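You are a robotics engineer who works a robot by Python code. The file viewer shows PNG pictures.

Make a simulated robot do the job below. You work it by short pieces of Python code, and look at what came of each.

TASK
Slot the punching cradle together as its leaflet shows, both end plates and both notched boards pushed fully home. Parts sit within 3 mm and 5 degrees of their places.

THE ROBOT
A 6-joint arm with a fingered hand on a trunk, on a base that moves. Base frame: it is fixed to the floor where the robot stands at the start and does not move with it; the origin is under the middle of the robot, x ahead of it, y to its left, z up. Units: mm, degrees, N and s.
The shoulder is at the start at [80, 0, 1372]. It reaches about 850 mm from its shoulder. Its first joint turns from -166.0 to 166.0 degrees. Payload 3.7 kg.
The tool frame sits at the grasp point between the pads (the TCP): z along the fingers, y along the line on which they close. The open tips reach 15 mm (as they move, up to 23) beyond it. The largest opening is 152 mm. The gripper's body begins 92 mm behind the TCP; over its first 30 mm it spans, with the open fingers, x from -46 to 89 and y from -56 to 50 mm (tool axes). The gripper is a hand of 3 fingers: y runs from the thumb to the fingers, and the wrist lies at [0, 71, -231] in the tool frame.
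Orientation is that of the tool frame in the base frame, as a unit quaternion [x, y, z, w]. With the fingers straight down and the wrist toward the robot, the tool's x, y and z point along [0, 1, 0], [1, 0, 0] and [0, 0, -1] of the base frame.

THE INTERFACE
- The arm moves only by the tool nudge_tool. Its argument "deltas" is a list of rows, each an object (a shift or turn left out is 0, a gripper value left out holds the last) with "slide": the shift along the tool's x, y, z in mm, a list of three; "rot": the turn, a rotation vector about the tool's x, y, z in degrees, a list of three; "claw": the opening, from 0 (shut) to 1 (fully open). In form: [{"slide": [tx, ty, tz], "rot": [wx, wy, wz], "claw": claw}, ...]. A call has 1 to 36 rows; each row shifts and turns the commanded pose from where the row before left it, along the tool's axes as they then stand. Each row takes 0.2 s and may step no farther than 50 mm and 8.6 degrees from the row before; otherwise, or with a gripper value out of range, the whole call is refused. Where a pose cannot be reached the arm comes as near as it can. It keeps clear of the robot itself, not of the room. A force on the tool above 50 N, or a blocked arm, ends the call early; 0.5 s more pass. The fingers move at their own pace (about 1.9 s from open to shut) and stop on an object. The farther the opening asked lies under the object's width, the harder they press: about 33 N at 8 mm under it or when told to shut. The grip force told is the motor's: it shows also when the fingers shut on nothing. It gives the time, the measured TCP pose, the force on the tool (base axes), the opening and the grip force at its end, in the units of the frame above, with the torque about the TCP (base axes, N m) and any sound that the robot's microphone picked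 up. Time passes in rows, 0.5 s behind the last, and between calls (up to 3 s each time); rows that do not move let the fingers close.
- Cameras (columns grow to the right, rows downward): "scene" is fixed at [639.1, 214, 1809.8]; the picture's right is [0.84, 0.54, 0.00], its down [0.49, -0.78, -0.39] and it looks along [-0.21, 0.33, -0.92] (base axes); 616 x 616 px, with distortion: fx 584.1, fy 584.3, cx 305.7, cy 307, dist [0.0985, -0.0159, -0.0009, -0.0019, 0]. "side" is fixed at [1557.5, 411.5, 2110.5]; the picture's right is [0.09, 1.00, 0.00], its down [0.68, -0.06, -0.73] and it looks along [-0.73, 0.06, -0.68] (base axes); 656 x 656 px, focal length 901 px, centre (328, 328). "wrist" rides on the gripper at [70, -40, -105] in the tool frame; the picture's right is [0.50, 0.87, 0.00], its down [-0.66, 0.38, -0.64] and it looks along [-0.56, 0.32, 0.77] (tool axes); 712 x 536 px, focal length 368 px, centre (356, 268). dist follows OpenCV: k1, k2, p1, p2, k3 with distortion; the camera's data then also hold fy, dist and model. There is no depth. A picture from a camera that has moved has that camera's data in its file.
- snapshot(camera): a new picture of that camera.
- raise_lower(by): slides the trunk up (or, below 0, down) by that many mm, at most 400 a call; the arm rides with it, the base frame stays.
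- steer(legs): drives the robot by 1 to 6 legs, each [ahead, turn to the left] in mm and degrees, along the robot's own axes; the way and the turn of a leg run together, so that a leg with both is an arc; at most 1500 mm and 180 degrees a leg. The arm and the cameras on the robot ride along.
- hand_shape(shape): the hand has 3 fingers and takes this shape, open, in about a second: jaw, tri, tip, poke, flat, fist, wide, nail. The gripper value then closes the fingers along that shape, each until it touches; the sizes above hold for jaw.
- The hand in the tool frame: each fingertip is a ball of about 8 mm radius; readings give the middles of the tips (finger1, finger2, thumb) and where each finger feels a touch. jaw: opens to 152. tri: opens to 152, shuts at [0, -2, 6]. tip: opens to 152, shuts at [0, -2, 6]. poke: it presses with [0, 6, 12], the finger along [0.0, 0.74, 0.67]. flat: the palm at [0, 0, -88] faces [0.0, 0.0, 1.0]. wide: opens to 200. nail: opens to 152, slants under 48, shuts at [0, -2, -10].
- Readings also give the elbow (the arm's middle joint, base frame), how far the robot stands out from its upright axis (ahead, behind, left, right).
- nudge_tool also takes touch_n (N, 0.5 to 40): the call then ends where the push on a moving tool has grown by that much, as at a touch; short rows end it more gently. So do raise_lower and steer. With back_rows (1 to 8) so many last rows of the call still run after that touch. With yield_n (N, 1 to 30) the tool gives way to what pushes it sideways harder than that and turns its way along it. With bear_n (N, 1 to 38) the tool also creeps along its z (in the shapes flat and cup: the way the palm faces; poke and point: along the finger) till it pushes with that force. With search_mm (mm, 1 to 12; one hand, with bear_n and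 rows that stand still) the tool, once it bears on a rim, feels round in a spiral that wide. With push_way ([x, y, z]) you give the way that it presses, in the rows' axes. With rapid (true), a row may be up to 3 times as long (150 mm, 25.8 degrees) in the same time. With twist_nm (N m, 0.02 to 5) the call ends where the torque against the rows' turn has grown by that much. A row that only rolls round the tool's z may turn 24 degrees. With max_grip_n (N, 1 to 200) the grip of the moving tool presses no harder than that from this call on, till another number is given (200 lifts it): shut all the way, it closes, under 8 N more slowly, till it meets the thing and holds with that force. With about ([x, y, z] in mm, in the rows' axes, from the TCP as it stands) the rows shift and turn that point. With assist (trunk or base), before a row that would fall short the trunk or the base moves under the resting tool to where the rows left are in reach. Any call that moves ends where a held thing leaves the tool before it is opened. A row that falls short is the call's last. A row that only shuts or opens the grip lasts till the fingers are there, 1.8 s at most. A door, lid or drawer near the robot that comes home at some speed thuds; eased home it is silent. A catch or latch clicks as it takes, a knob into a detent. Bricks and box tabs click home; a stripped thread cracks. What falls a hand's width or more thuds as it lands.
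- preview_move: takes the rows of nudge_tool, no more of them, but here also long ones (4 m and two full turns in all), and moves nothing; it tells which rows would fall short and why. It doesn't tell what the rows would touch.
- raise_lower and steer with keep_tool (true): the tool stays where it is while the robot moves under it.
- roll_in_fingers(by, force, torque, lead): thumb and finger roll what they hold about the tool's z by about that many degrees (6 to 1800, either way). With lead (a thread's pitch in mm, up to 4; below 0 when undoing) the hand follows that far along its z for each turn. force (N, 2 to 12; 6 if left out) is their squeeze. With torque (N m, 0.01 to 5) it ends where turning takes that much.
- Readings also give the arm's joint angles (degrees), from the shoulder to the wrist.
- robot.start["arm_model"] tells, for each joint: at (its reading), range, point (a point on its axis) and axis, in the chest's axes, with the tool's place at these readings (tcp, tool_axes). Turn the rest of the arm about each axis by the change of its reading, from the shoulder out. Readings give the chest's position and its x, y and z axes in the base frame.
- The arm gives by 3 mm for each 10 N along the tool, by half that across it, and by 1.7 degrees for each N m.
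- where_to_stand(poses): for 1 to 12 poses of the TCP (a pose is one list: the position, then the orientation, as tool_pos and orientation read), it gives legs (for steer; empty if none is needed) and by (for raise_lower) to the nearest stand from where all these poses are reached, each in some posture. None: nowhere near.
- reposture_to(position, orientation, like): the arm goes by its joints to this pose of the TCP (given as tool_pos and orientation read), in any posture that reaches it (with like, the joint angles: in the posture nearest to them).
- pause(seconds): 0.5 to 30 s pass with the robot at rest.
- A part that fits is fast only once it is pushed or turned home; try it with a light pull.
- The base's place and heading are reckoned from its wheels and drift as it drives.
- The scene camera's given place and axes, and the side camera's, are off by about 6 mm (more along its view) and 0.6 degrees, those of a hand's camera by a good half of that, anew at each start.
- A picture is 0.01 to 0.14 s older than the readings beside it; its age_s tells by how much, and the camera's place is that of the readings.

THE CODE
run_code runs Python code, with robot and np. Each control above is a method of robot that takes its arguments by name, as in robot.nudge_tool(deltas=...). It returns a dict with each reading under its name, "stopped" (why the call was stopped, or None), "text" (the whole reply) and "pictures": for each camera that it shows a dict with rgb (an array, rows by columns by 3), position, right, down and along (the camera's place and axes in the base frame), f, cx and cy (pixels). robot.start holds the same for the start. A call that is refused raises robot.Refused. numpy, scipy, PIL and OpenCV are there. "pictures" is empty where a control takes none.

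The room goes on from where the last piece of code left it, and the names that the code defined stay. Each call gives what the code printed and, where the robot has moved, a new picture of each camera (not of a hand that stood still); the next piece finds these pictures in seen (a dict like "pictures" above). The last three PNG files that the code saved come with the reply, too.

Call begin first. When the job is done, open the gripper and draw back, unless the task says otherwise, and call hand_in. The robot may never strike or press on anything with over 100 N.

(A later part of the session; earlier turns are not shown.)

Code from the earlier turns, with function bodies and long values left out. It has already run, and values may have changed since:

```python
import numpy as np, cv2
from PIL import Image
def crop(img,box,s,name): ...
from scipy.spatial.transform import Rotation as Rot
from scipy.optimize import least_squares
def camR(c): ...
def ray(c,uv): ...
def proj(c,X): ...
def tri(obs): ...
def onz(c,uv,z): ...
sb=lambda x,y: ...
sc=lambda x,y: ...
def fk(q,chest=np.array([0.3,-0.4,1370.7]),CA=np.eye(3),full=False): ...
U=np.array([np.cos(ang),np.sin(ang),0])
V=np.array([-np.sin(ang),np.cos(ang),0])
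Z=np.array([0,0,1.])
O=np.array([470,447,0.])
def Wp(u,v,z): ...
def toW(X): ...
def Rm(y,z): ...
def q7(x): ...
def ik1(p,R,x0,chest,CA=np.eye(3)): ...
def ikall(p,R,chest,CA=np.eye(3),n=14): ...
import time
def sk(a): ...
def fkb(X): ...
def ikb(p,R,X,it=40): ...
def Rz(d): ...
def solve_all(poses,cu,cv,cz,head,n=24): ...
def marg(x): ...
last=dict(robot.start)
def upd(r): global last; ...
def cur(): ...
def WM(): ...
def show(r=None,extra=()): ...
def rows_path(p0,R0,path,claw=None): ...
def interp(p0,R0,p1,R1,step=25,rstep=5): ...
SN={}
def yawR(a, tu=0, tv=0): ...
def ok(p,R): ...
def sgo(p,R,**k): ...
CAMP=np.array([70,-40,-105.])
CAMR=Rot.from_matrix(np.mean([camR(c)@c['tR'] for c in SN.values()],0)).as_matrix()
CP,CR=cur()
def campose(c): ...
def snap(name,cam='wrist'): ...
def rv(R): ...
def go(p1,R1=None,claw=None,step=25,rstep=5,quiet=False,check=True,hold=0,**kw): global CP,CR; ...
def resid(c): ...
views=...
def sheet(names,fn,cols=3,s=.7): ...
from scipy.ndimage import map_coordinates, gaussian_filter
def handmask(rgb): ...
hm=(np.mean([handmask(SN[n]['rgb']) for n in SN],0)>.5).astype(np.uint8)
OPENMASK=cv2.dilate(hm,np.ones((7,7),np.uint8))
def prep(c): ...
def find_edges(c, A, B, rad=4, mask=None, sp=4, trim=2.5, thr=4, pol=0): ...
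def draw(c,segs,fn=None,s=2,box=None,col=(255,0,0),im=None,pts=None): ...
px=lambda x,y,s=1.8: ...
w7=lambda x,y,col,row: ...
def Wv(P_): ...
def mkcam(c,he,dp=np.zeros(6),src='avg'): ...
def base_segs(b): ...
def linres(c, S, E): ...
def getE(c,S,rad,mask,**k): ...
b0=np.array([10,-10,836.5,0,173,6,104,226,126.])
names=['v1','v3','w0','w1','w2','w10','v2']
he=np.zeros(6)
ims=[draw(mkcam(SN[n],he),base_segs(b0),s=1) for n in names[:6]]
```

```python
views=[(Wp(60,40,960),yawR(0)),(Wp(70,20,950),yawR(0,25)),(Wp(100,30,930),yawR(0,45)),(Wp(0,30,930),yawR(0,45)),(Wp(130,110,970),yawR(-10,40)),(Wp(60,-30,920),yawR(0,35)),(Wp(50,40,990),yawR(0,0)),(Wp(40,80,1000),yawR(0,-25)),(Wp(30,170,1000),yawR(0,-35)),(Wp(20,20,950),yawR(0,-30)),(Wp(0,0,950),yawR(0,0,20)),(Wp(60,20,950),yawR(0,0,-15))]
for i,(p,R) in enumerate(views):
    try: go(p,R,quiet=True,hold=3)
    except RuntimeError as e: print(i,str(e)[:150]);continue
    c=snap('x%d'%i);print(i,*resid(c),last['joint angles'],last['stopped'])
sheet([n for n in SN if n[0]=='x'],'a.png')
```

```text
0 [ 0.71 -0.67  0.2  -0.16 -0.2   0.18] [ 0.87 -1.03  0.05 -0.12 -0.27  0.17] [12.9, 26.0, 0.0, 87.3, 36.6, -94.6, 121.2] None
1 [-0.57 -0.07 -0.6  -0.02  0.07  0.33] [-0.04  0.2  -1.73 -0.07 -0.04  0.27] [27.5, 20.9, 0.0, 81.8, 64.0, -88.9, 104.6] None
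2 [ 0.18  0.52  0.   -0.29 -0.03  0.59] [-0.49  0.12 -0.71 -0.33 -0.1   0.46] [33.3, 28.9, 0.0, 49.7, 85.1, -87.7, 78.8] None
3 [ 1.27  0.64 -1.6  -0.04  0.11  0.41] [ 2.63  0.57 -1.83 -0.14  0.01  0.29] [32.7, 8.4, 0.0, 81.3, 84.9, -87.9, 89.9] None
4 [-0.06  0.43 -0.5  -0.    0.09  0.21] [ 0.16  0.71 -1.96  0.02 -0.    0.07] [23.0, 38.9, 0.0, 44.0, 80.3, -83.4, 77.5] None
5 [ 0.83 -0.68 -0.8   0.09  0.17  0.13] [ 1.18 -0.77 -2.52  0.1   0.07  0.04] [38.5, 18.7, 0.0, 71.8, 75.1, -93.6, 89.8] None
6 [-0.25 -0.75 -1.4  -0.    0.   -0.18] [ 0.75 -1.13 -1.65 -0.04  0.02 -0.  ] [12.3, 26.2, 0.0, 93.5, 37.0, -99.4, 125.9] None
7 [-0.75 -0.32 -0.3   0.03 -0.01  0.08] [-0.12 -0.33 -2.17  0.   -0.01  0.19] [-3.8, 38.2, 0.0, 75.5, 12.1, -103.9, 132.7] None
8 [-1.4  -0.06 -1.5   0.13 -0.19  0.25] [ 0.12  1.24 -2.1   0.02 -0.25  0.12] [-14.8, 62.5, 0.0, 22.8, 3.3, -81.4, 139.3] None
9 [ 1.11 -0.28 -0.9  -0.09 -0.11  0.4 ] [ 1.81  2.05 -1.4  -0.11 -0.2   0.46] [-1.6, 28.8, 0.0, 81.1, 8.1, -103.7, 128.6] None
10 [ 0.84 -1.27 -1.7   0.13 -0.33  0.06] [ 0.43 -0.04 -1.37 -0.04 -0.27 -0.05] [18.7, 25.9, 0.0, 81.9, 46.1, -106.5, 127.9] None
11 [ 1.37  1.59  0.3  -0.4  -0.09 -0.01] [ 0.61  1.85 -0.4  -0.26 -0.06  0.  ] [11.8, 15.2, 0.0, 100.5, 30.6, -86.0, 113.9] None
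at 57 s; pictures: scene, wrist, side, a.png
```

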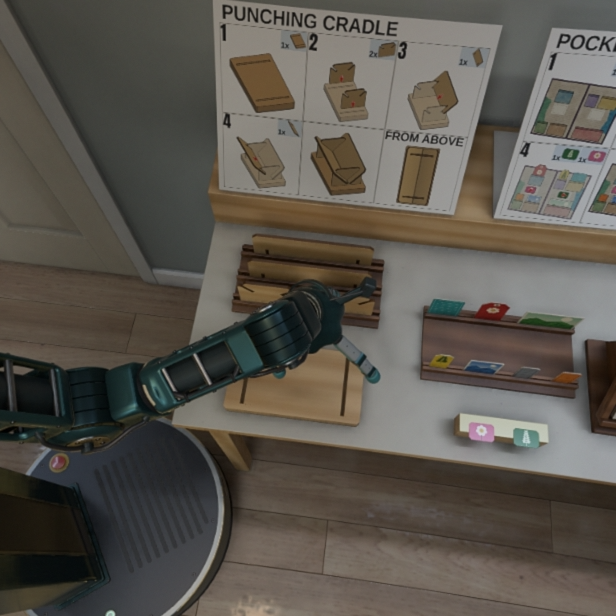

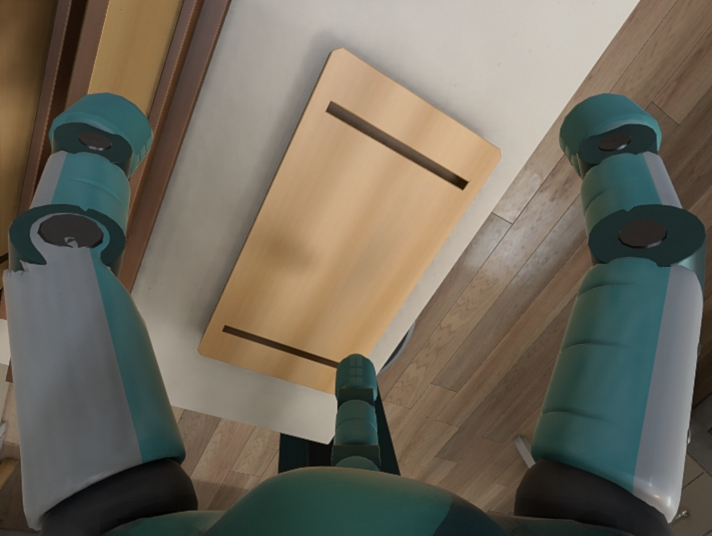

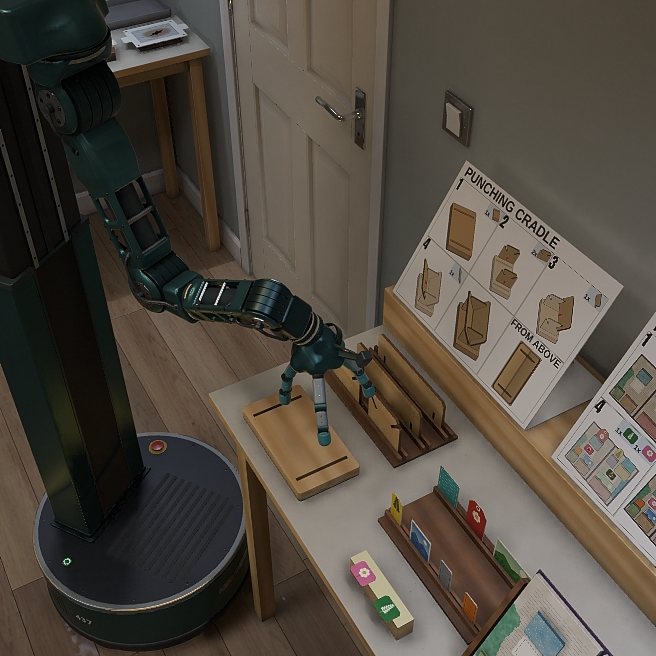

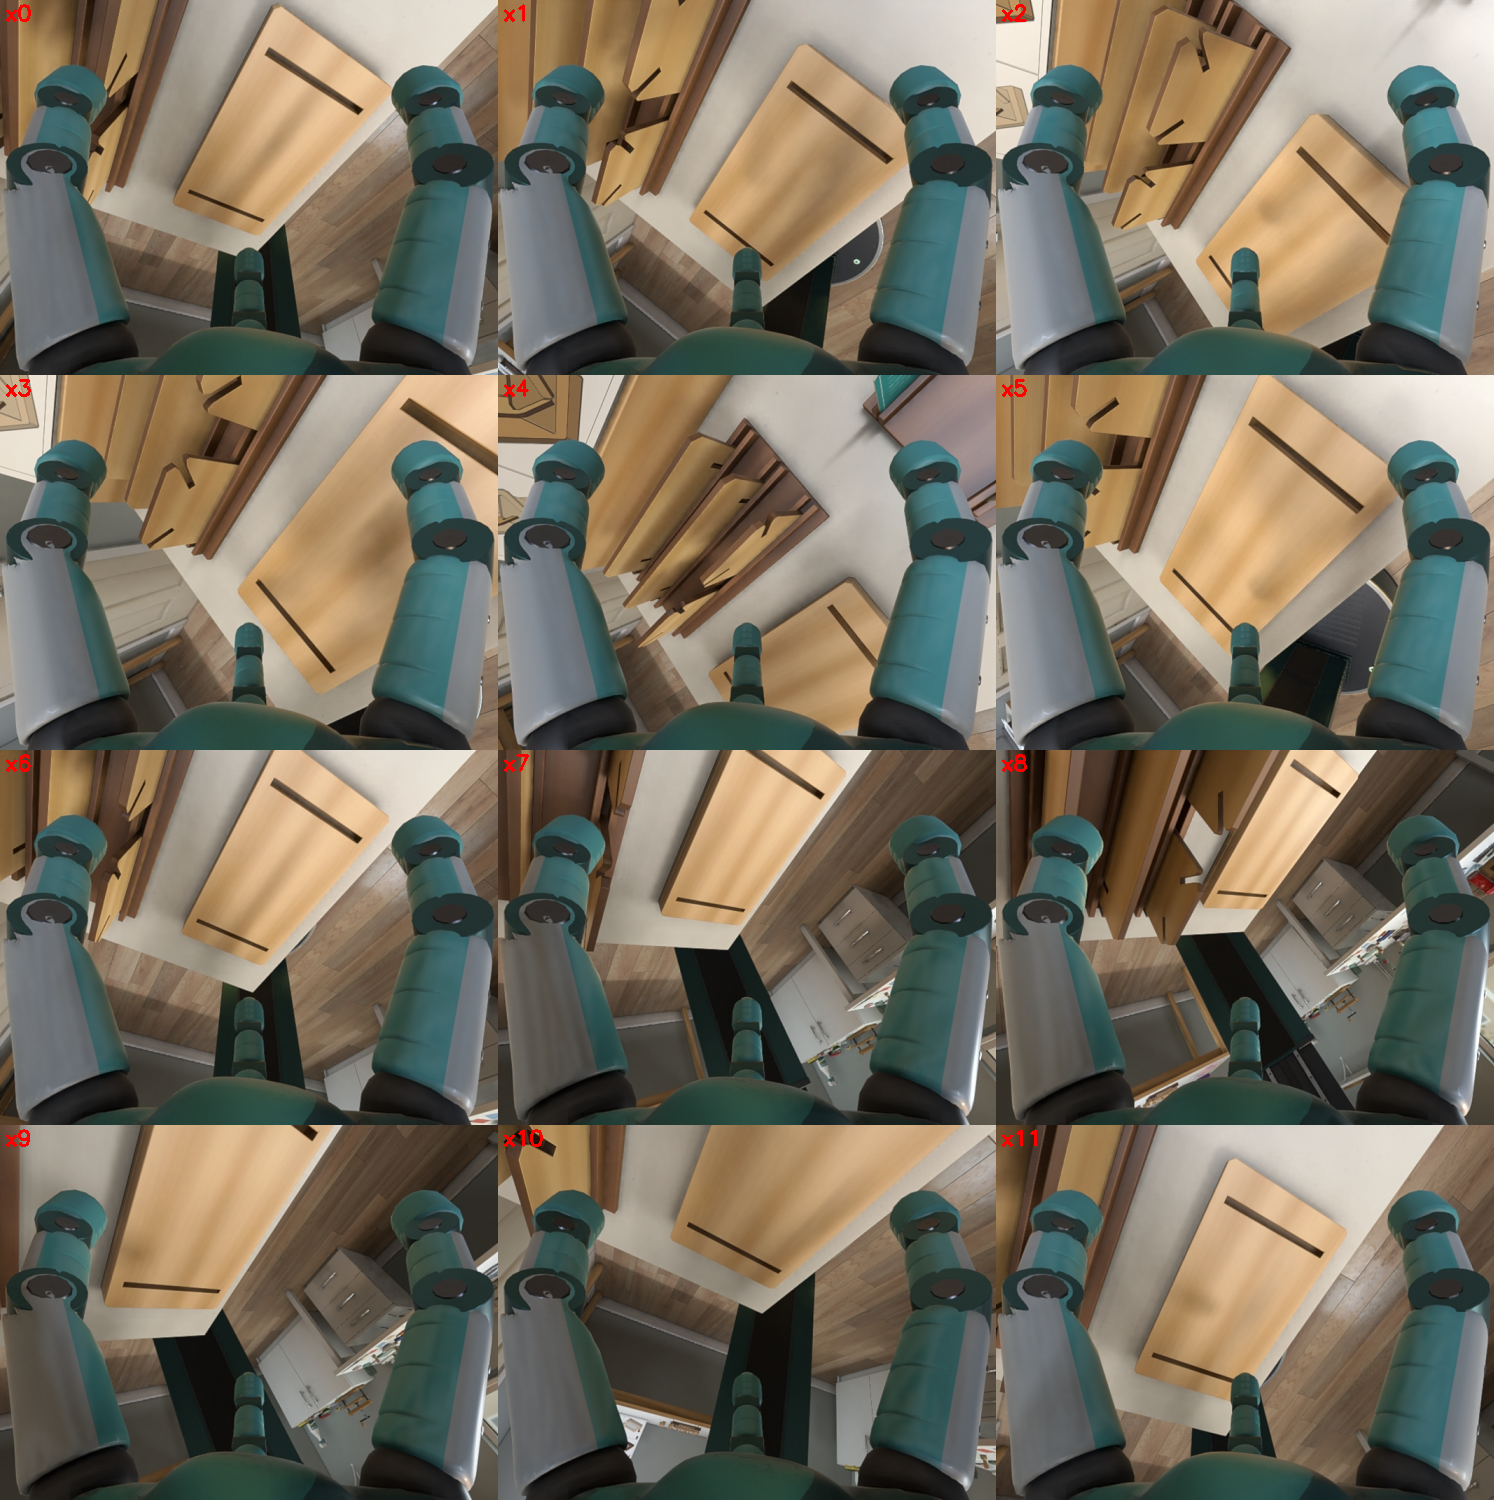

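```python
names=['v1','v2','v3','w0','w1','w2','w8','w9','w10']+['x%d'%i for i in range(12)]
def fit_view(n,S,he,rads=(8,5,3,2),mask=OPENMASK,sp_=1.5,sr_=.3,dp=None):
    dp=np.zeros(6) if dp is None else dp
    for rad in rads:
        E=getE(mkcam(SN[n],he,dp),S,rad,mask)
        f=lambda x:np.r_[linres(mkcam(SN[n],he,x),S,E),x[:3]/sp_,x[3:]/sr_]
        dp=least_squares(f,dp,loss='soft_l1',f_scale=.5).x
    return dp
b=b0.copy();b[7]=229;b[8]=127
DP={n:fit_view(n,base_segs(b),he,sp_=3,sr_=.6) for n in names}
from scipy.sparse import lil_matrix
def bundle(b,he,DP,rad,sp_=.8,sr_=.1):
    Es={n:getE(mkcam(SN[n],he,DP[n]),base_segs(b),rad,OPENMASK) for n in names}
    def f(x):
        bb=x[:9];h=x[9:15];S=base_segs(bb);out=[]
        for i,n in enumerate(names):
            d=x[15+6*i:21+6*i];r=linres(mkcam(SN[n],h,d),S,Es[n])/.5
            out+=[r/np.sqrt(1+r*r/2)**.9,d[:3]/sp_,d[3:]/sr_]
        return np.concatenate(out+[h[:3]/3,h[3:]/.4])
    x=np.r_[b,he,np.concatenate([DP[n] for n in names])]
    s=least_squares(f,x,max_nfev=8);x=s.x
    cov=np.linalg.inv(s.jac.T@s.jac)
    return x[:9],x[9:15],{n:x[15+6*i:21+6*i] for i,n in enumerate(names)},np.sqrt(np.diag(cov))[:15],Es
t0=time.time()
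for rad in(3,2):
    b,he,DP,sd,Es=bundle(b,he,DP,rad);print(b,he,sd,time.time()-t0)
for n in names:
    r=linres(mkcam(SN[n],he,DP[n]),base_segs(b),Es[n]);print(n,DP[n],len(r),round(float(np.median(abs(r))),2))
```

```text
[ 11.78  -7.6  841.66   0.39 170.28   6.51 103.   230.41 123.94] [ 1.2  -2.06 -3.58  0.02 -0.1  -0.15] [0.74 0.46 0.5  0.07 0.37 0.02 0.24 0.5  0.27 0.78 0.47 0.57 0.03 0.03 0.07] 24.319744110107422
[ 11.88  -7.59 841.67   0.41 170.29   6.52 103.08 230.21 123.96] [ 1.19 -2.03 -3.67  0.04 -0.08 -0.16] [0.74 0.46 0.5  0.06 0.37 0.02 0.24 0.49 0.27 0.77 0.46 0.56 0.03 0.03 0.06] 51.88632559776306
v1 [ 0.79  0.7  -0.14  0.02  0.05 -0.04] 335 0.11
v2 [-0.49 -0.73 -0.19  0.03 -0.02 -0.06] 130 0.07
v3 [-0.35  0.26 -1.18 -0.02  0.03  0.02] 300 0.12
w0 [ 0.21 -0.55 -0.53 -0.21 -0.01 -0.05] 438 0.15
w1 [ 0.15 -0.26  0.07 -0.07  0.07 -0.1 ] 325 0.09
w2 [-0.15  0.    0.81  0.04 -0.1  -0.06] 375 0.11
w8 [-0.46  0.15 -0.03  0.    0.03  0.02] 99 0.04
w9 [-0.61 -0.21 -0.85  0.03  0.01  0.02] 110 0.06
w10 [-0.85  0.12  0.84  0.43 -0.07 -0.06] 221 0.18
x0 [-0.08  0.02  0.16  0.03  0.04 -0.01] 358 0.11
x1 [ 0.37  0.25  0.35 -0.05 -0.09  0.05] 330 0.12
x2 [ 0.39  0.02 -0.15 -0.    0.02  0.02] 273 0.07
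x3 [-0.04  0.13 -0.06 -0.04 -0.07  0.03] 326 0.16
x4 [ 0.02 -0.71  0.13 -0.03  0.01 -0.  ] 138 0.04
x5 [-0.16  0.51  0.13 -0.   -0.03 -0.01] 395 0.11
x6 [ 0.35  0.33  0.57  0.04  0.05 -0.  ] 335 0.12
x7 [ 0.27  0.21 -0.33 -0.03  0.06  0.05] 267 0.11
x8 [-0.27 -0.13  0.06  0.08  0.08 -0.03] 225 0.09
x9 [-0.25 -0.36  0.22 -0.15  0.02 -0.01] 261 0.13
x10 [ 1.36  0.17 -0.15 -0.11 -0.    0.16] 241 0.11
x11 [-0.18  0.09  0.28  0.07 -0.05 -0.02] 357 0.11
at 57 s; pictures: none, as the robot has not moved
```

```python
CM={n:mkcam(SN[n],he,DP[n]) for n in names}
def zoom(c,box,s,fn,gam=1.0):
    im=cv2.resize(c['rgb'][box[1]:box[3],box[0]:box[2]],None,fx=s,fy=s,interpolation=cv2.INTER_CUBIC)
    im=(255*(im/255.)**gam).astype(np.uint8)
    if fn: Image.fromarray(im).save(fn)
    return im
zoom(SN['x2'],(150,0,430,340),4,'a.png');zoom(SN['v2'],(300,40,600,420),3.6,'b.png',.7);zoom(SN['x3'],(150,0,420,280),4,'c.png')
```

```text
at 57 s; pictures: a.png, b.png, c.png
```

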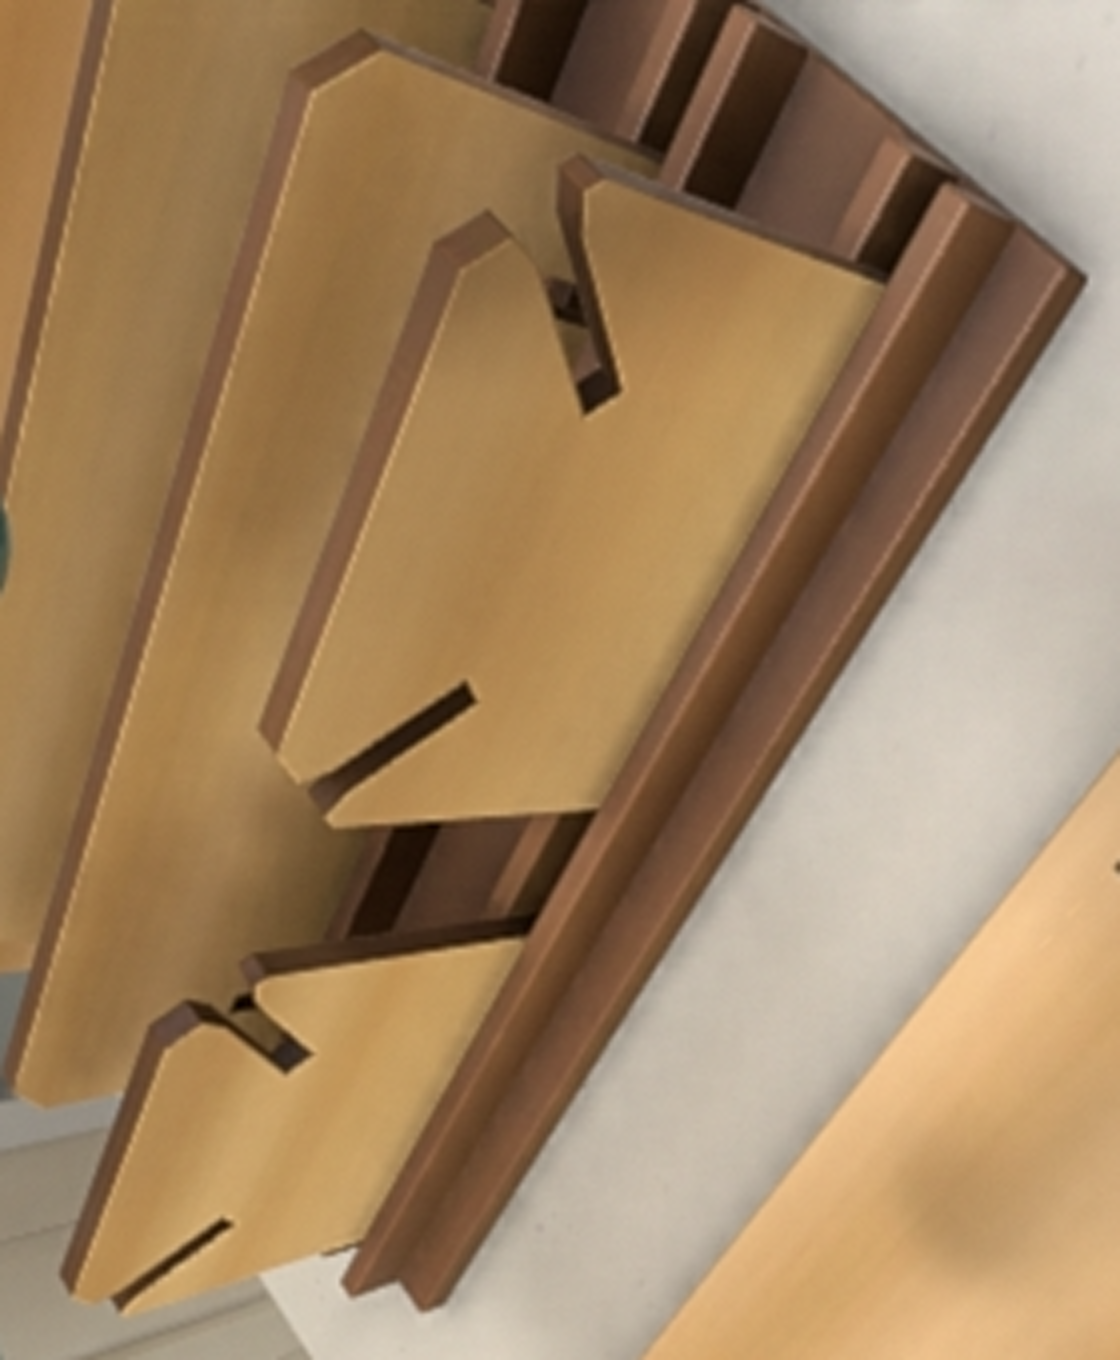

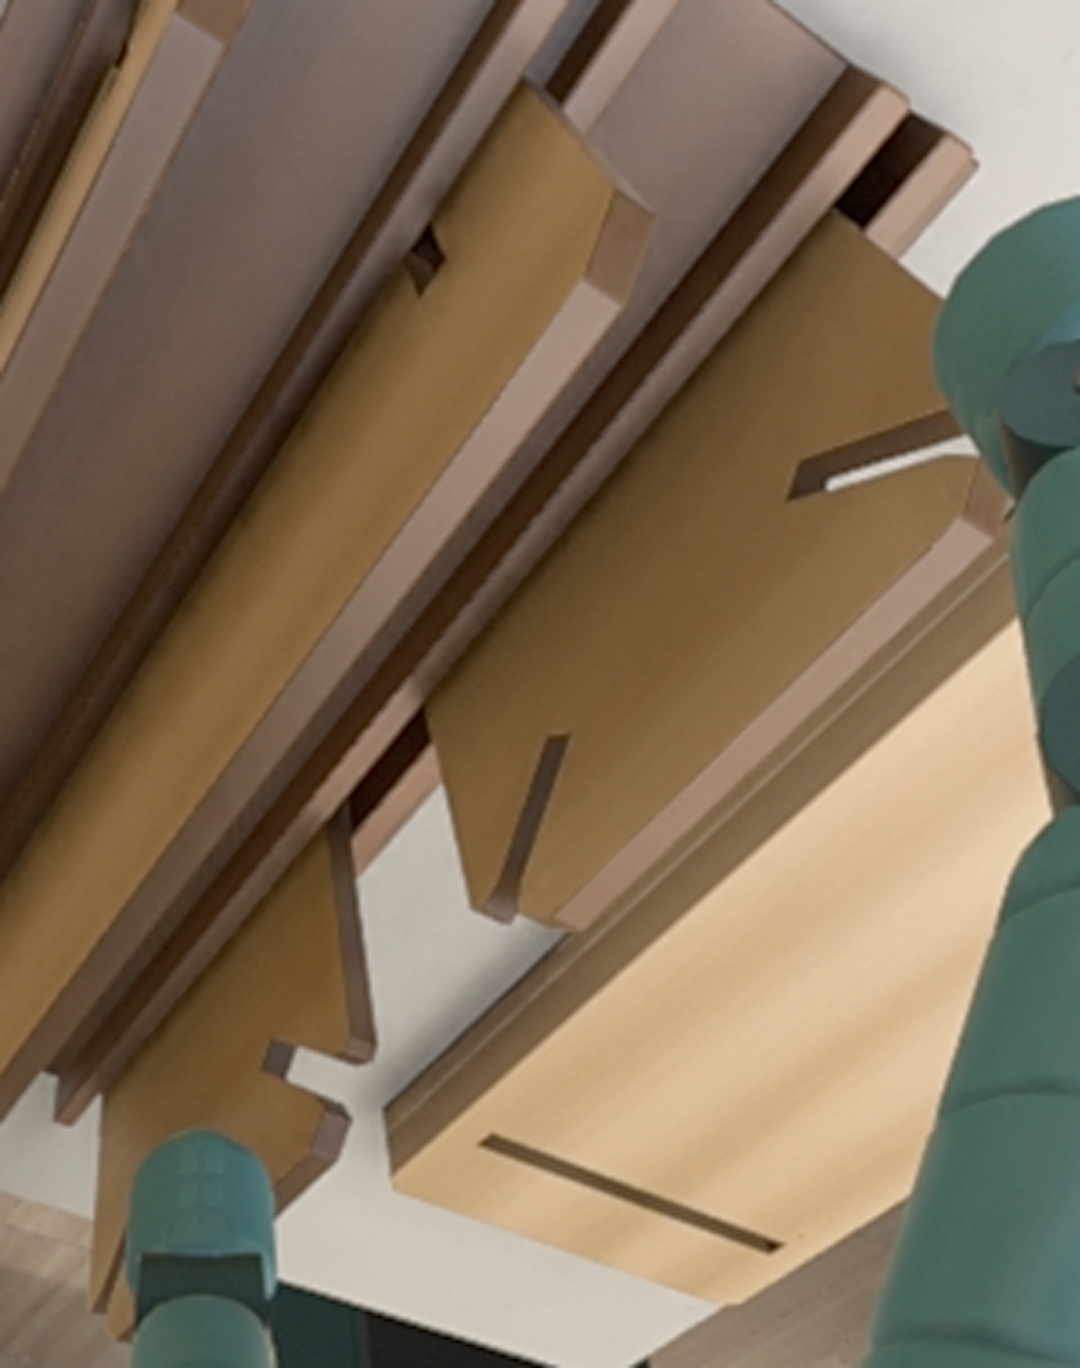

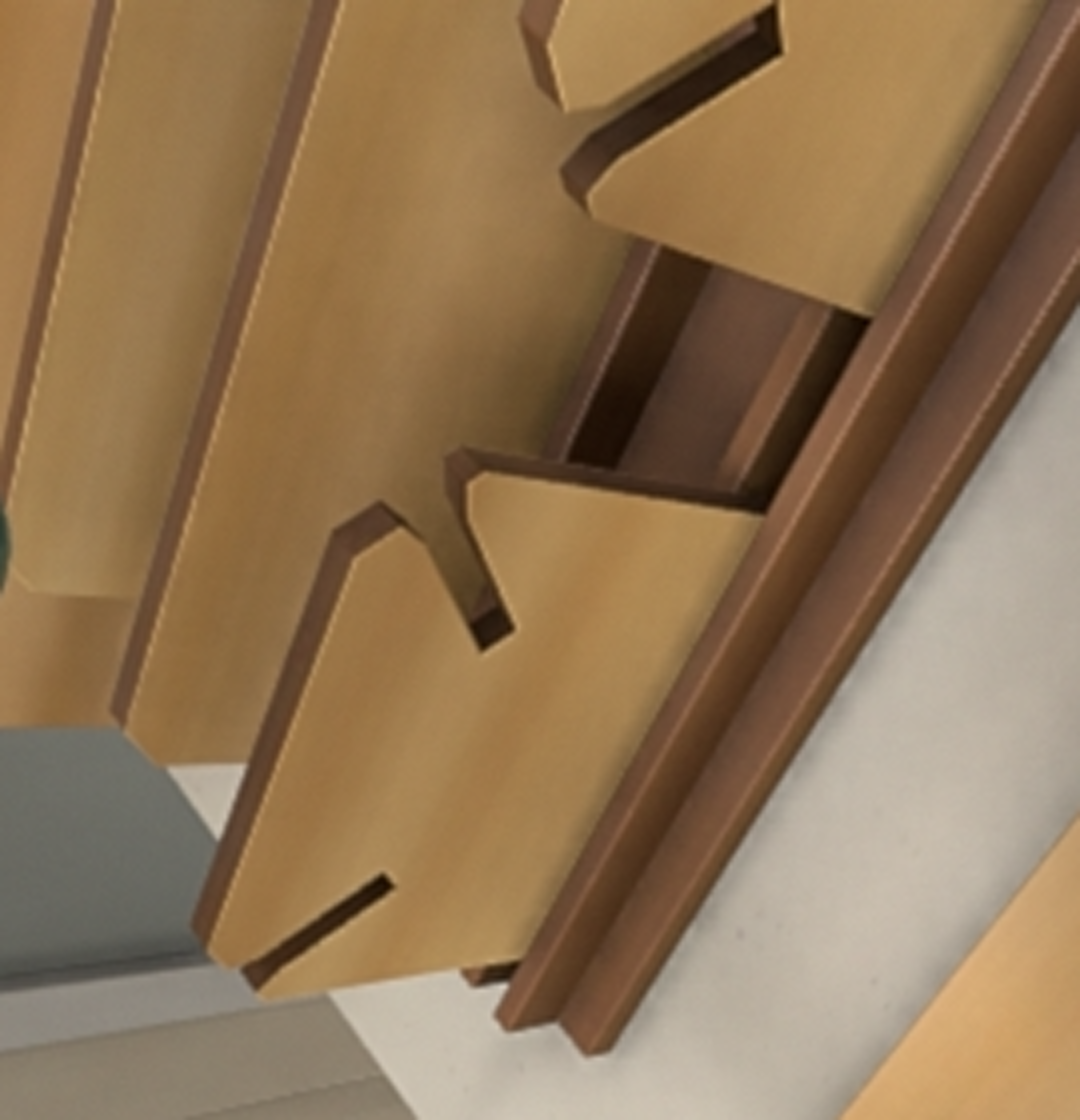

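```python
zp=lambda x,y,box,s:(box[0]+x/s-.5,box[1]+y/s-.5)
A_=lambda x,y:(CM['x2'],zp(x,y,(150,0),4));B_=lambda x,y:(CM['v2'],zp(x,y,(300,40),3.6));C_=lambda x,y:(CM['x3'],zp(x,y,(150,0),4))
def onv(cu,v):
    o,d=ray(*cu);return toW(o+d*(v-(o-O)@V)/(d@V))
for k,ob in {'A slotR e1':[A_(286,1073),C_(484,653)],'A slotR e2':[A_(313,1054),C_(516,629)],'A slotL':[A_(233,1225),C_(397,887)],'B slotL':[A_(478,700),C_(785,54)],
 'B topR front':[A_(462,270),B_(992,540)],'B topL front':[A_(278,752),B_(580,932),C_(548,45)],'B topR back':[A_(434,247),B_(962,515)],'B topL back':[A_(259,730),B_(553,922),C_(521,20)],
 'b1 topR front':[A_(312,95),B_(620,303)],'b1 topR back':[A_(290,73),B_(584,275)],'b1 sideR front':[A_(385,52),B_(655,214)],'b1 sideR back':[A_(364,30),B_(617,187)],'b1 topL front':[A_(20,1095),C_(127,730)],
 'rail':[A_(970,200),B_(978,160)],'rack corner':[A_(432,1310),C_(592,1053)]}.items():
    X,e=tri(ob);print(k,toW(X),e)
```

```text
A slotR e1 [-35.23 129.81 884.23] [0.3, 0.3]
A slotR e2 [-30.52 129.59 880.39] [0.1, 0.1]
A slotL [-82.62 128.26 881.31] [0.2, 0.2]
B slotL [ 52.21 130.98 879.43] [0.2, 0.2]
B topR front [114.77 130.94 912.19] [0.4, 0.4]
B topL front [ 42.71 130.26 912.26] [0.4, 0.2, 0.3]
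B topR back [114.76 136.41 912.39] [0.1, 0.1]
B topL back [ 42.65 135.17 912.58] [0.4, 0.3, 0.2]
b1 topR front [112.15 180.96 902.37] [0.1, 0.1]
b1 topR back [112.33 186.33 902.64] [0.1, 0.1]
b1 sideR front [120.38 180.65 894.35] [0.2, 0.2]
b1 sideR back [120.44 186.12 894.4 ] [0.2, 0.2]
b1 topL front [-90.18 177.36 902.37] [0.5, 0.5]
rail [145.59 124.11 841.97] [0.9, 0.9]
rack corner [-124.31  112.97  823.  ] [0.6, 0.6]
at 57 s; pictures: none, as the robot has not moved
```

```python
def rectify(c,o,ex,ey,xr,yr,s=8,grid=10,gam=1.):
    xs=np.arange(xr[0],xr[1],1/s);ys=np.arange(yr[1],yr[0],-1/s)
    X=np.array(o)+xs[None,:,None]*np.array(ex)+ys[:,None,None]*np.array(ey)
    q=proj(c,X.reshape(-1,3)).reshape(len(ys),len(xs),2).astype(np.float32)
    im=cv2.remap(c['rgb'],q[...,0],q[...,1],cv2.INTER_CUBIC);im=(255*(im/255.)**gam).astype(np.uint8)
    if grid:
        for x in np.arange(np.ceil(xr[0]/grid)*grid,xr[1],grid):
            i=int(round((x-xr[0])*s));im[::4,min(i,im.shape[1]-1)]=(0,255,255);cv2.putText(im,'%d'%x,(i+2,12),0,.4,(0,0,255),1)
        for y in np.arange(np.ceil(yr[0]/grid)*grid,yr[1],grid):
            j=int(round((yr[1]-y)*s));im[min(j,im.shape[0]-1),::4]=(0,255,255);cv2.putText(im,'%d'%y,(2,j-2),0,.4,(0,0,255),1)
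    return im
eu=Rz(.8)@U
i1=rectify(CM['x2'],Wp(78.7,130.6,0),eu,Z,(-60,60),(835,920),s=9)
i2=rectify(CM['x3'],Wp(-56.6,129,0),eu,Z,(-60,60),(835,920),s=9)
Image.fromarray(np.vstack([i1,i2])).save('a.png')
eu=Rz(1)@U
i1=rectify(CM['v2'],Wp(11,184.5,0),eu,Z,(-120,120),(830,910),s=5,gam=.7)
i2=rectify(CM['x4'],Wp(11,179.1,0),eu,Z,(-120,120),(830,910),s=5)
i3=rectify(CM['x4'],Wp(11,230,0),eu,Z,(-120,120),(830,910),s=5)
Image.fromarray(np.vstack([i1,i2,i3])).save('b.png')
```

```text
at 57 s; pictures: a.png, b.png
```

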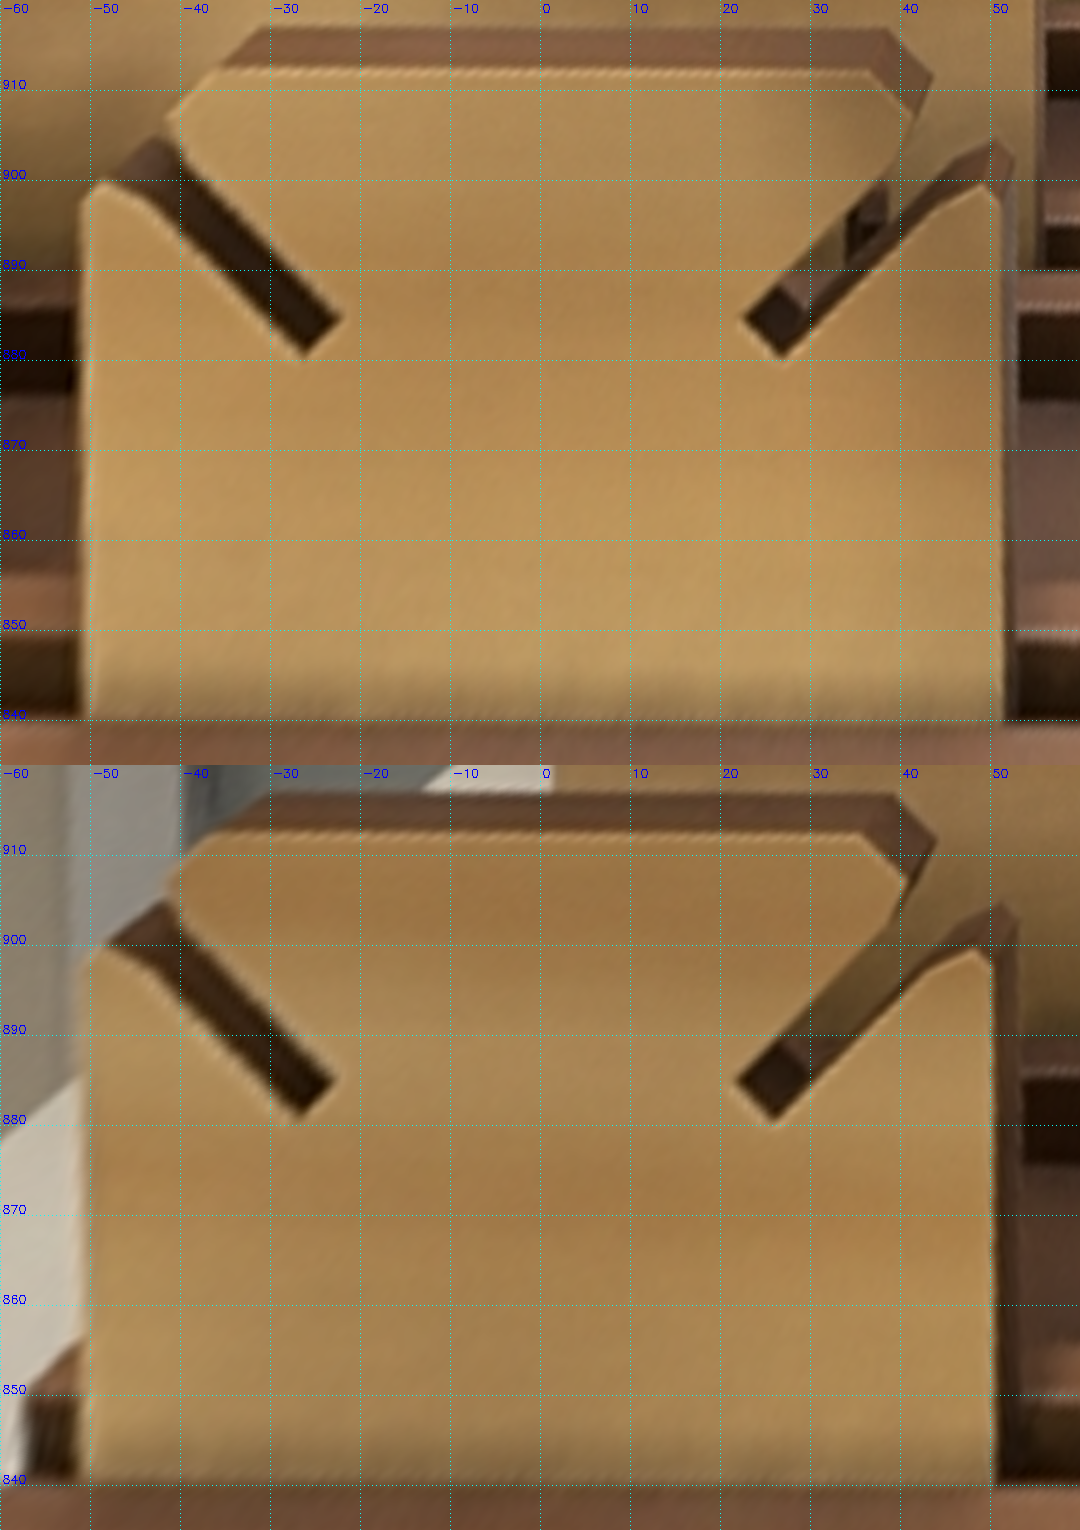

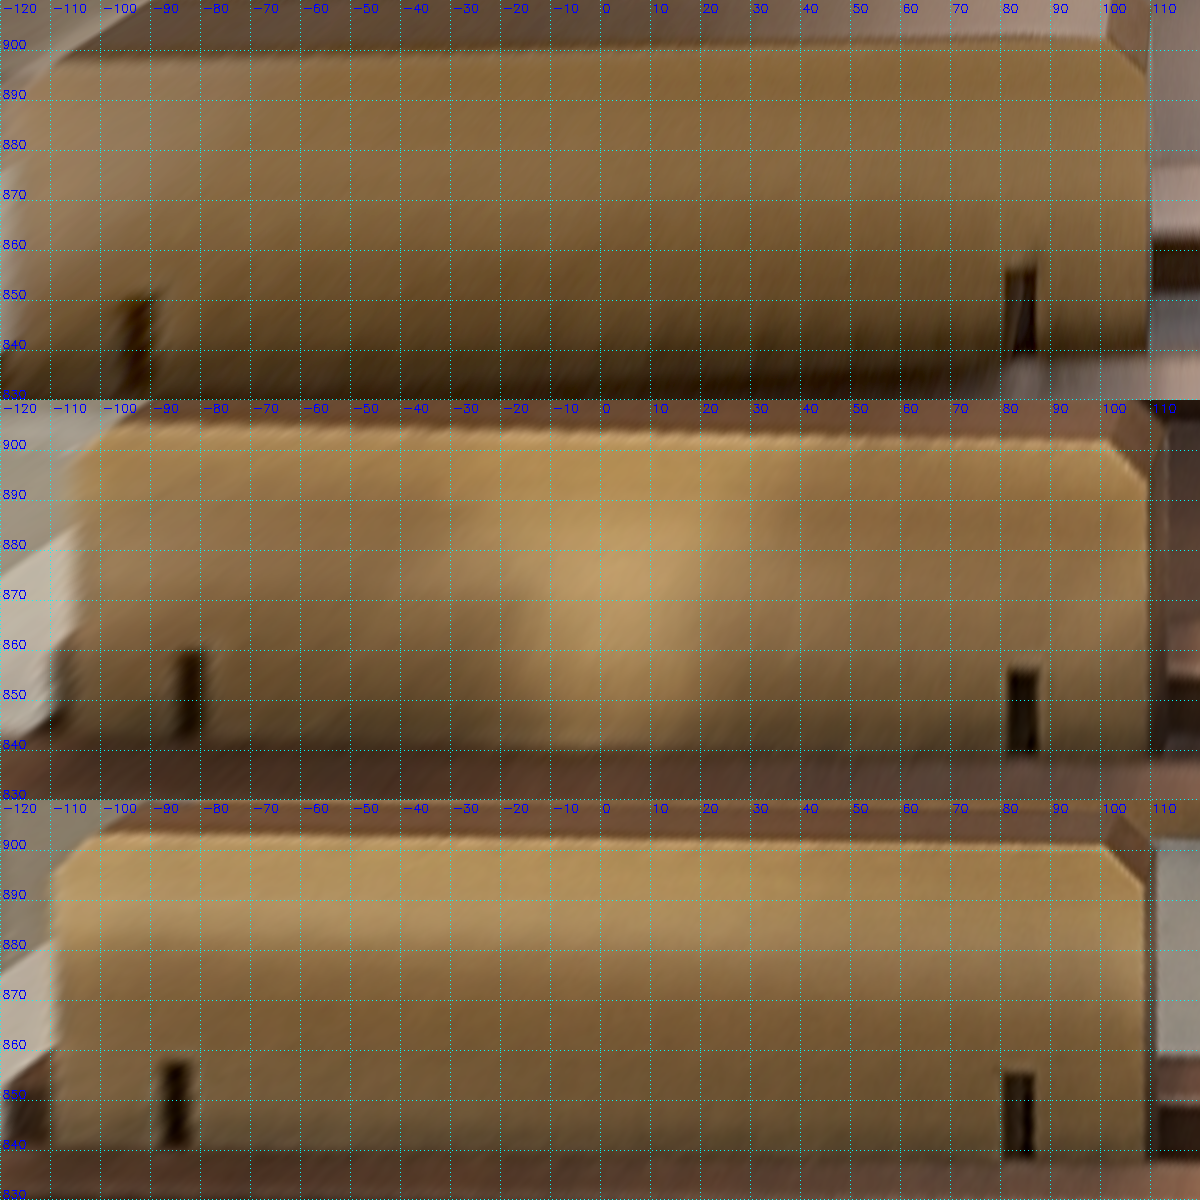

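```python
from matplotlib.path import Path as MPath
```

```text
Traceback (most recent call last):
  File "code20", line 2, in <module>
    from matplotlib.path import Path as MPath
ModuleNotFoundError: No module named 'matplotlib'
at 57 s; pictures: none, as the robot has not moved
```

```python
def inpoly(pts,poly):
    x=pts[:,0][:,None];y=pts[:,1][:,None];a=poly[None];b_=np.roll(poly,-1,0)[None]
    cond=(a[...,1]>y)!=(b_[...,1]>y)
    xi=a[...,0]+(y-a[...,1])*(b_[...,0]-a[...,0])/np.where(cond,b_[...,1]-a[...,1],1)
    return (cond&(x<xi)).sum(1)%2==1
# part frame: x along length, y normal, z up (origin: middle of top edge)
def plate_poly(d):
    hw,tw,ex,ez,a,sw,ls,fl,H=d[:9]
    a=np.radians(a);t=np.array([np.cos(a),np.sin(a)]);n=np.array([-t[1],t[0]]);e=np.array([ex,ez])
    m=e+t*ls
    side=m-n*((m[0]-hw)/n[0]); top=m-n*(m[1]/n[1])
    r=[top,m+n*(sw/2+fl),m-t*5.5+n*sw/2,e+n*sw/2,e-n*sw/2,m-t*5.5-n*sw/2,m-n*(sw/2+fl),side,np.array([hw,-H+2]),np.array([hw-2,-H])]
    r=np.array(r);return np.vstack([r,r[::-1]*[-1,1]])
def board_poly(d):
    hl,ch,nx,nw,nz,H,fl,fh=d[:8]
    r=np.array([(hl-ch,0),(hl,-ch),(hl,-H),(nx+nw/2+fl,-H),(nx+nw/2,-H+fh),(nx+nw/2,-nz),(nx-nw/2,-nz),(nx-nw/2,-H+fh),(nx-nw/2-fl,-H)])
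    return np.vstack([r,r[::-1]*[-1,1]])
def part(poly,t,R,p): return dict(poly=poly,t=t,R=R,p=p)
def psegs(P_):
    po=P_['poly'];n=len(po);f=np.c_[po[:,0],np.full(n,-P_['t']/2),po[:,1]];k=f+[0,P_['t'],0]
    S=np.concatenate([np.stack([f,np.roll(f,-1,0)],1),np.stack([k,np.roll(k,-1,0)],1),np.stack([f,k],1)])
    return S@P_['R'].T+P_['p']
def hidden(c,X,parts):
    h=np.zeros(len(X),bool);o=c['position']
    for P_ in parts:
        xl=(X-P_['p'])@P_['R'];ol=(o-P_['p'])@P_['R'];d=ol-xl;d/=np.linalg.norm(d,axis=1)[:,None];dy=np.where(abs(d[:,1])<1e-6,1e-6,d[:,1])
        s1=(-P_['t']/2-xl[:,1])/dy;s2=(P_['t']/2-xl[:,1])/dy
        sa=np.maximum(np.minimum(s1,s2),.15);sb_=np.minimum(np.maximum(s1,s2),400);v=sb_>sa
        for fr in(0.0,.1,.3,.5,.7,1):
            s_=sa+(sb_-sa)*fr;q=xl+d*s_[:,None];h|=v&inpoly(q[:,[0,2]],P_['poly'])
    return h
def vis_segs(c,S,parts,ds=1.0):
    # split to visible stretches: list of (index, a, b)
    ns=[max(3,int(np.linalg.norm(b_-a)/ds)) for a,b_ in S]
    X=np.concatenate([a+(b_-a)*((np.arange(n)+.5)/n)[:,None] for (a,b_),n in zip(S,ns)])
    h=hidden(c,X,parts)|((X-c['position'])@c['along']<25);out=[];k=0
    for i,n in enumerate(ns):
        v=~h[k:k+n];k+=n;e=np.flatnonzero(np.diff(np.r_[0,v,0].astype(int)));a,b_=S[i]
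        for j0,j1 in e.reshape(-1,2): out.append((i,a+(b_-a)*j0/n,a+(b_-a)*j1/n))
    return out
def getEv(c,S,parts,rad,mask,skip=(),**k):
    E=[]
    for i,a,b_ in vis_segs(c,S,parts):
        if i in skip: continue
        q=proj(c,[a,b_]);pp=find_edges(c,q[0],q[1],rad,mask,**k)
        if len(pp): E.append((i,pp))
    return E
def uvzpose(x): # u,v,z, rx,ry,rz(deg, about U,V,Z)
    return WM().T@Rot.from_rotvec(np.radians(x[3:6])).as_matrix(),Wv(x[:3])
def box(u0,u1,v0,v1,z0,z1): return part(np.array([(u0,z0),(u1,z0),(u1,z1),(u0,z1)]),v1-v0,WM().T@Rz(.4),Wp(0,(v0+v1)/2,0))
pd=np.array([51,0,24.35,-29.75,45,6.2,28,2,84]);bd=np.array([109,8,85,6.3,46,75,2,5]);TH=5.4
RP={'A':np.array([-57,131.5,912.3,0,0,.4]),'B':np.array([78.7,133.3,912.3,0,0,.4]),'b1':np.array([11,182.8,902.4,0,0,.4]),'b2':np.array([11,232.6,902.4,0,0,.4])}
def rackparts(RP,pd,bd,TH): return {k:part(plate_poly(pd) if k in 'AB' else board_poly(bd),TH,*uvzpose(x)) for k,x in RP.items()}
rails=[box(-125,146,v-9,v+9,820,843) for v in(132.3,182.5,232.5)]
PS=rackparts(RP,pd,bd,TH)
def overlay(c,parts,occ=(),**k):
    segs=[]
    for P_ in parts: segs+=[(a,b_) for i,a,b_ in vis_segs(c,psegs(P_),list(parts)+list(occ))]
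    return draw(c,segs,**k)
ims=[overlay(CM[n],list(PS.values()),rails,s=1.5,box=(100,0,620,420)) for n in['x2','v2','w8','x4']]
Image.fromarray(np.vstack([np.hstack(ims[:2]),np.hstack(ims[2:4])])).save('a.png')
```

```text
at 57 s; pictures: a.png
```

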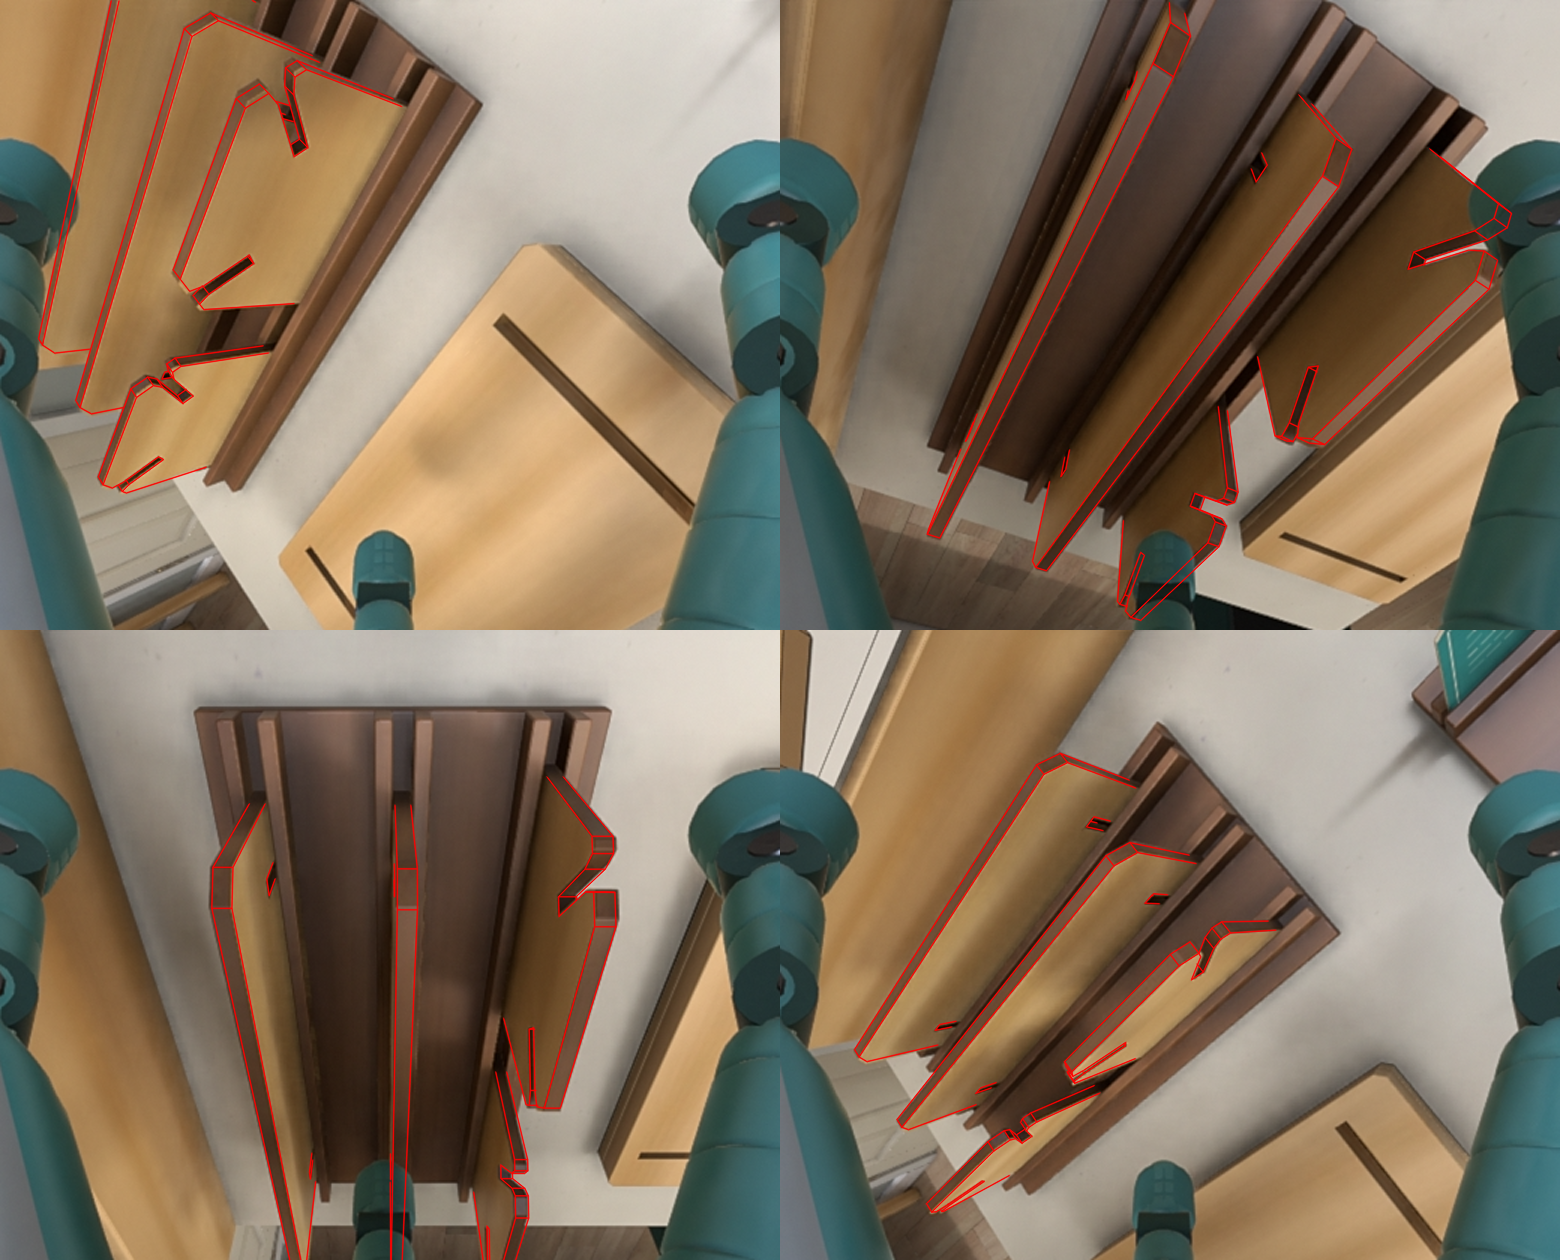

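```python
def linres(c,S,E):
    if not E: return np.zeros(0)
    q=proj(c,S.reshape(-1,3)).reshape(-1,2,2)
    ii=np.concatenate([np.full(len(pp),i) for i,pp in E]);pp=np.concatenate([pp for i,pp in E])
    t=q[:,1]-q[:,0];t/=np.linalg.norm(t,axis=1)[:,None]+1e-9;d=pp-q[ii,0]
    return -d[:,0]*t[ii,1]+d[:,1]*t[ii,0]
rob=lambda r,s=.5:(r/s)/(1+(r/s)**2/2)**.45
rn=['v1','v2','v3','w8','w9','w10','x1','x2','x3','x4','x5','x8','x0','x6']
keys=list(RP)
def unpack(x):
    pd_=pd.copy();pd_[[0,2,3,4,5,6,7]]=x[:7];bd_=bd.copy();bd_[:5]=x[7:12]
    return {k:x[13+6*i:19+6*i] for i,k in enumerate(keys)},pd_,bd_,x[12]
x=np.r_[pd[[0,2,3,4,5,6,7]],bd[:5],TH,np.concatenate([RP[k] for k in keys]),np.concatenate([DP[n] for n in rn])]
t0=time.time()
for rad in(2.5,1.5):
    PS=rackparts(*unpack(x));allp=list(PS.values())+rails
    S=np.concatenate([psegs(p_) for p_ in PS.values()])
    EE={n:getEv(mkcam(SN[n],he,x[37+6*i:43+6*i]),S,allp,rad,OPENMASK,trim=2,sp=3) for i,n in enumerate(rn)}
    Sb=base_segs(b);cache={}
    def f(x):
        S=np.concatenate([psegs(p_) for p_ in rackparts(*unpack(x)).values()]);out=[]
        for i,n in enumerate(rn):
            d=x[37+6*i:43+6*i];key=(n,d.tobytes())
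            if key not in cache:
                c=mkcam(SN[n],he,d);cache[key]=(c,rob(linres(c,Sb,Es[n])))
            c,rb=cache[key];out+=[rob(linres(c,S,EE[n])),rb,d[:3]/.8,d[3:]/.1]
        return np.concatenate(out)
    x=least_squares(f,x,max_nfev=6).x
    print(unpack(x),time.time()-t0)
RP,pd,bd,TH=unpack(x)
for i,n in enumerate(rn): DP[n]=x[37+6*i:43+6*i];CM[n]=mkcam(SN[n],he,DP[n])
print(np.array([DP[n] for n in rn]))
PS=rackparts(RP,pd,bd,TH)
print(plate_poly(pd)[:10])
# table and rack floor heights
overlay(CM['x2'],list(PS.values()),rails,s=4,box=(150,0,430,340),fn='a.png');
zoom(SN['w8'],(200,20,560,200),4,'b.png',.7);
```

```text
({'A': array([-57.35, 132.  , 912.42,   0.16,  -0.12,   0.48]), 'B': array([ 78.9 , 133.08, 912.55,   0.08,   0.05,   0.52]), 'b1': array([ 10.46, 182.47, 902.68,   0.31,  -0.11,   0.47]), 'b2': array([ 10.16, 232.48, 902.75,   0.08,  -0.04,   0.52])}, array([ 51.09,   0.  ,  24.46, -30.06,  45.15,   6.37,  29.27,   1.83,  84.  ]), array([109.98,   8.04,  85.01,   6.13,  45.63,  75.  ,   2.  ,   5.  ]), np.float64(5.7011976613462165)) 10.759114503860474
({'A': array([-57.32, 132.01, 912.38,   0.14,  -0.16,   0.5 ]), 'B': array([ 78.88, 133.07, 912.58,   0.08,   0.01,   0.52]), 'b1': array([ 10.47, 182.46, 902.7 ,   0.34,  -0.11,   0.48]), 'b2': array([ 10.13, 232.48, 902.76,   0.06,  -0.04,   0.52])}, array([ 51.04,   0.  ,  24.42, -30.07,  45.18,   6.39,  29.58,   1.91,  84.  ]), array([110.  ,   8.06,  85.01,   6.14,  45.47,  75.  ,   2.  ,   5.  ]), np.float64(5.723253444866654)) 21.1670503616333
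[[ 0.72  0.78  0.06  0.03  0.01 -0.  ]
 [-0.07 -0.59  0.44  0.12 -0.01 -0.07]
 [-0.16  0.24 -1.07  0.03  0.09 -0.05]
 [-0.53 -0.22  0.02  0.1   0.05  0.01]
 [-0.26 -0.17 -0.23  0.18  0.02 -0.08]
 [-0.71  0.47  0.27  0.1  -0.04 -0.07]
 [ 0.49  0.01  0.06  0.03  0.    0.01]
 [ 0.35 -0.01 -0.38  0.04  0.07  0.06]
 [ 0.08  0.1  -0.13 -0.01 -0.01  0.03]
 [-0.03 -0.58  0.17 -0.04  0.    0.04]
 [-0.14  0.44 -0.01  0.04 -0.    0.01]
 [-0.35 -0.04  0.01  0.05  0.08 -0.  ]
 [-0.25  0.07  0.47  0.05 -0.05  0.02]
 [ 0.13  0.63  0.69 -0.03 -0.03  0.02]]
[[ 36.13   0.  ]
 [ 41.65  -5.49]
 [ 39.13 -10.74]
 [ 22.15 -27.82]
 [ 26.69 -32.32]
 [ 43.66 -15.24]
 [ 48.9  -12.69]
 [ 51.04 -14.82]
 [ 51.04 -82.  ]
 [ 49.04 -84.  ]]
at 57 s; pictures: a.png, b.png
```

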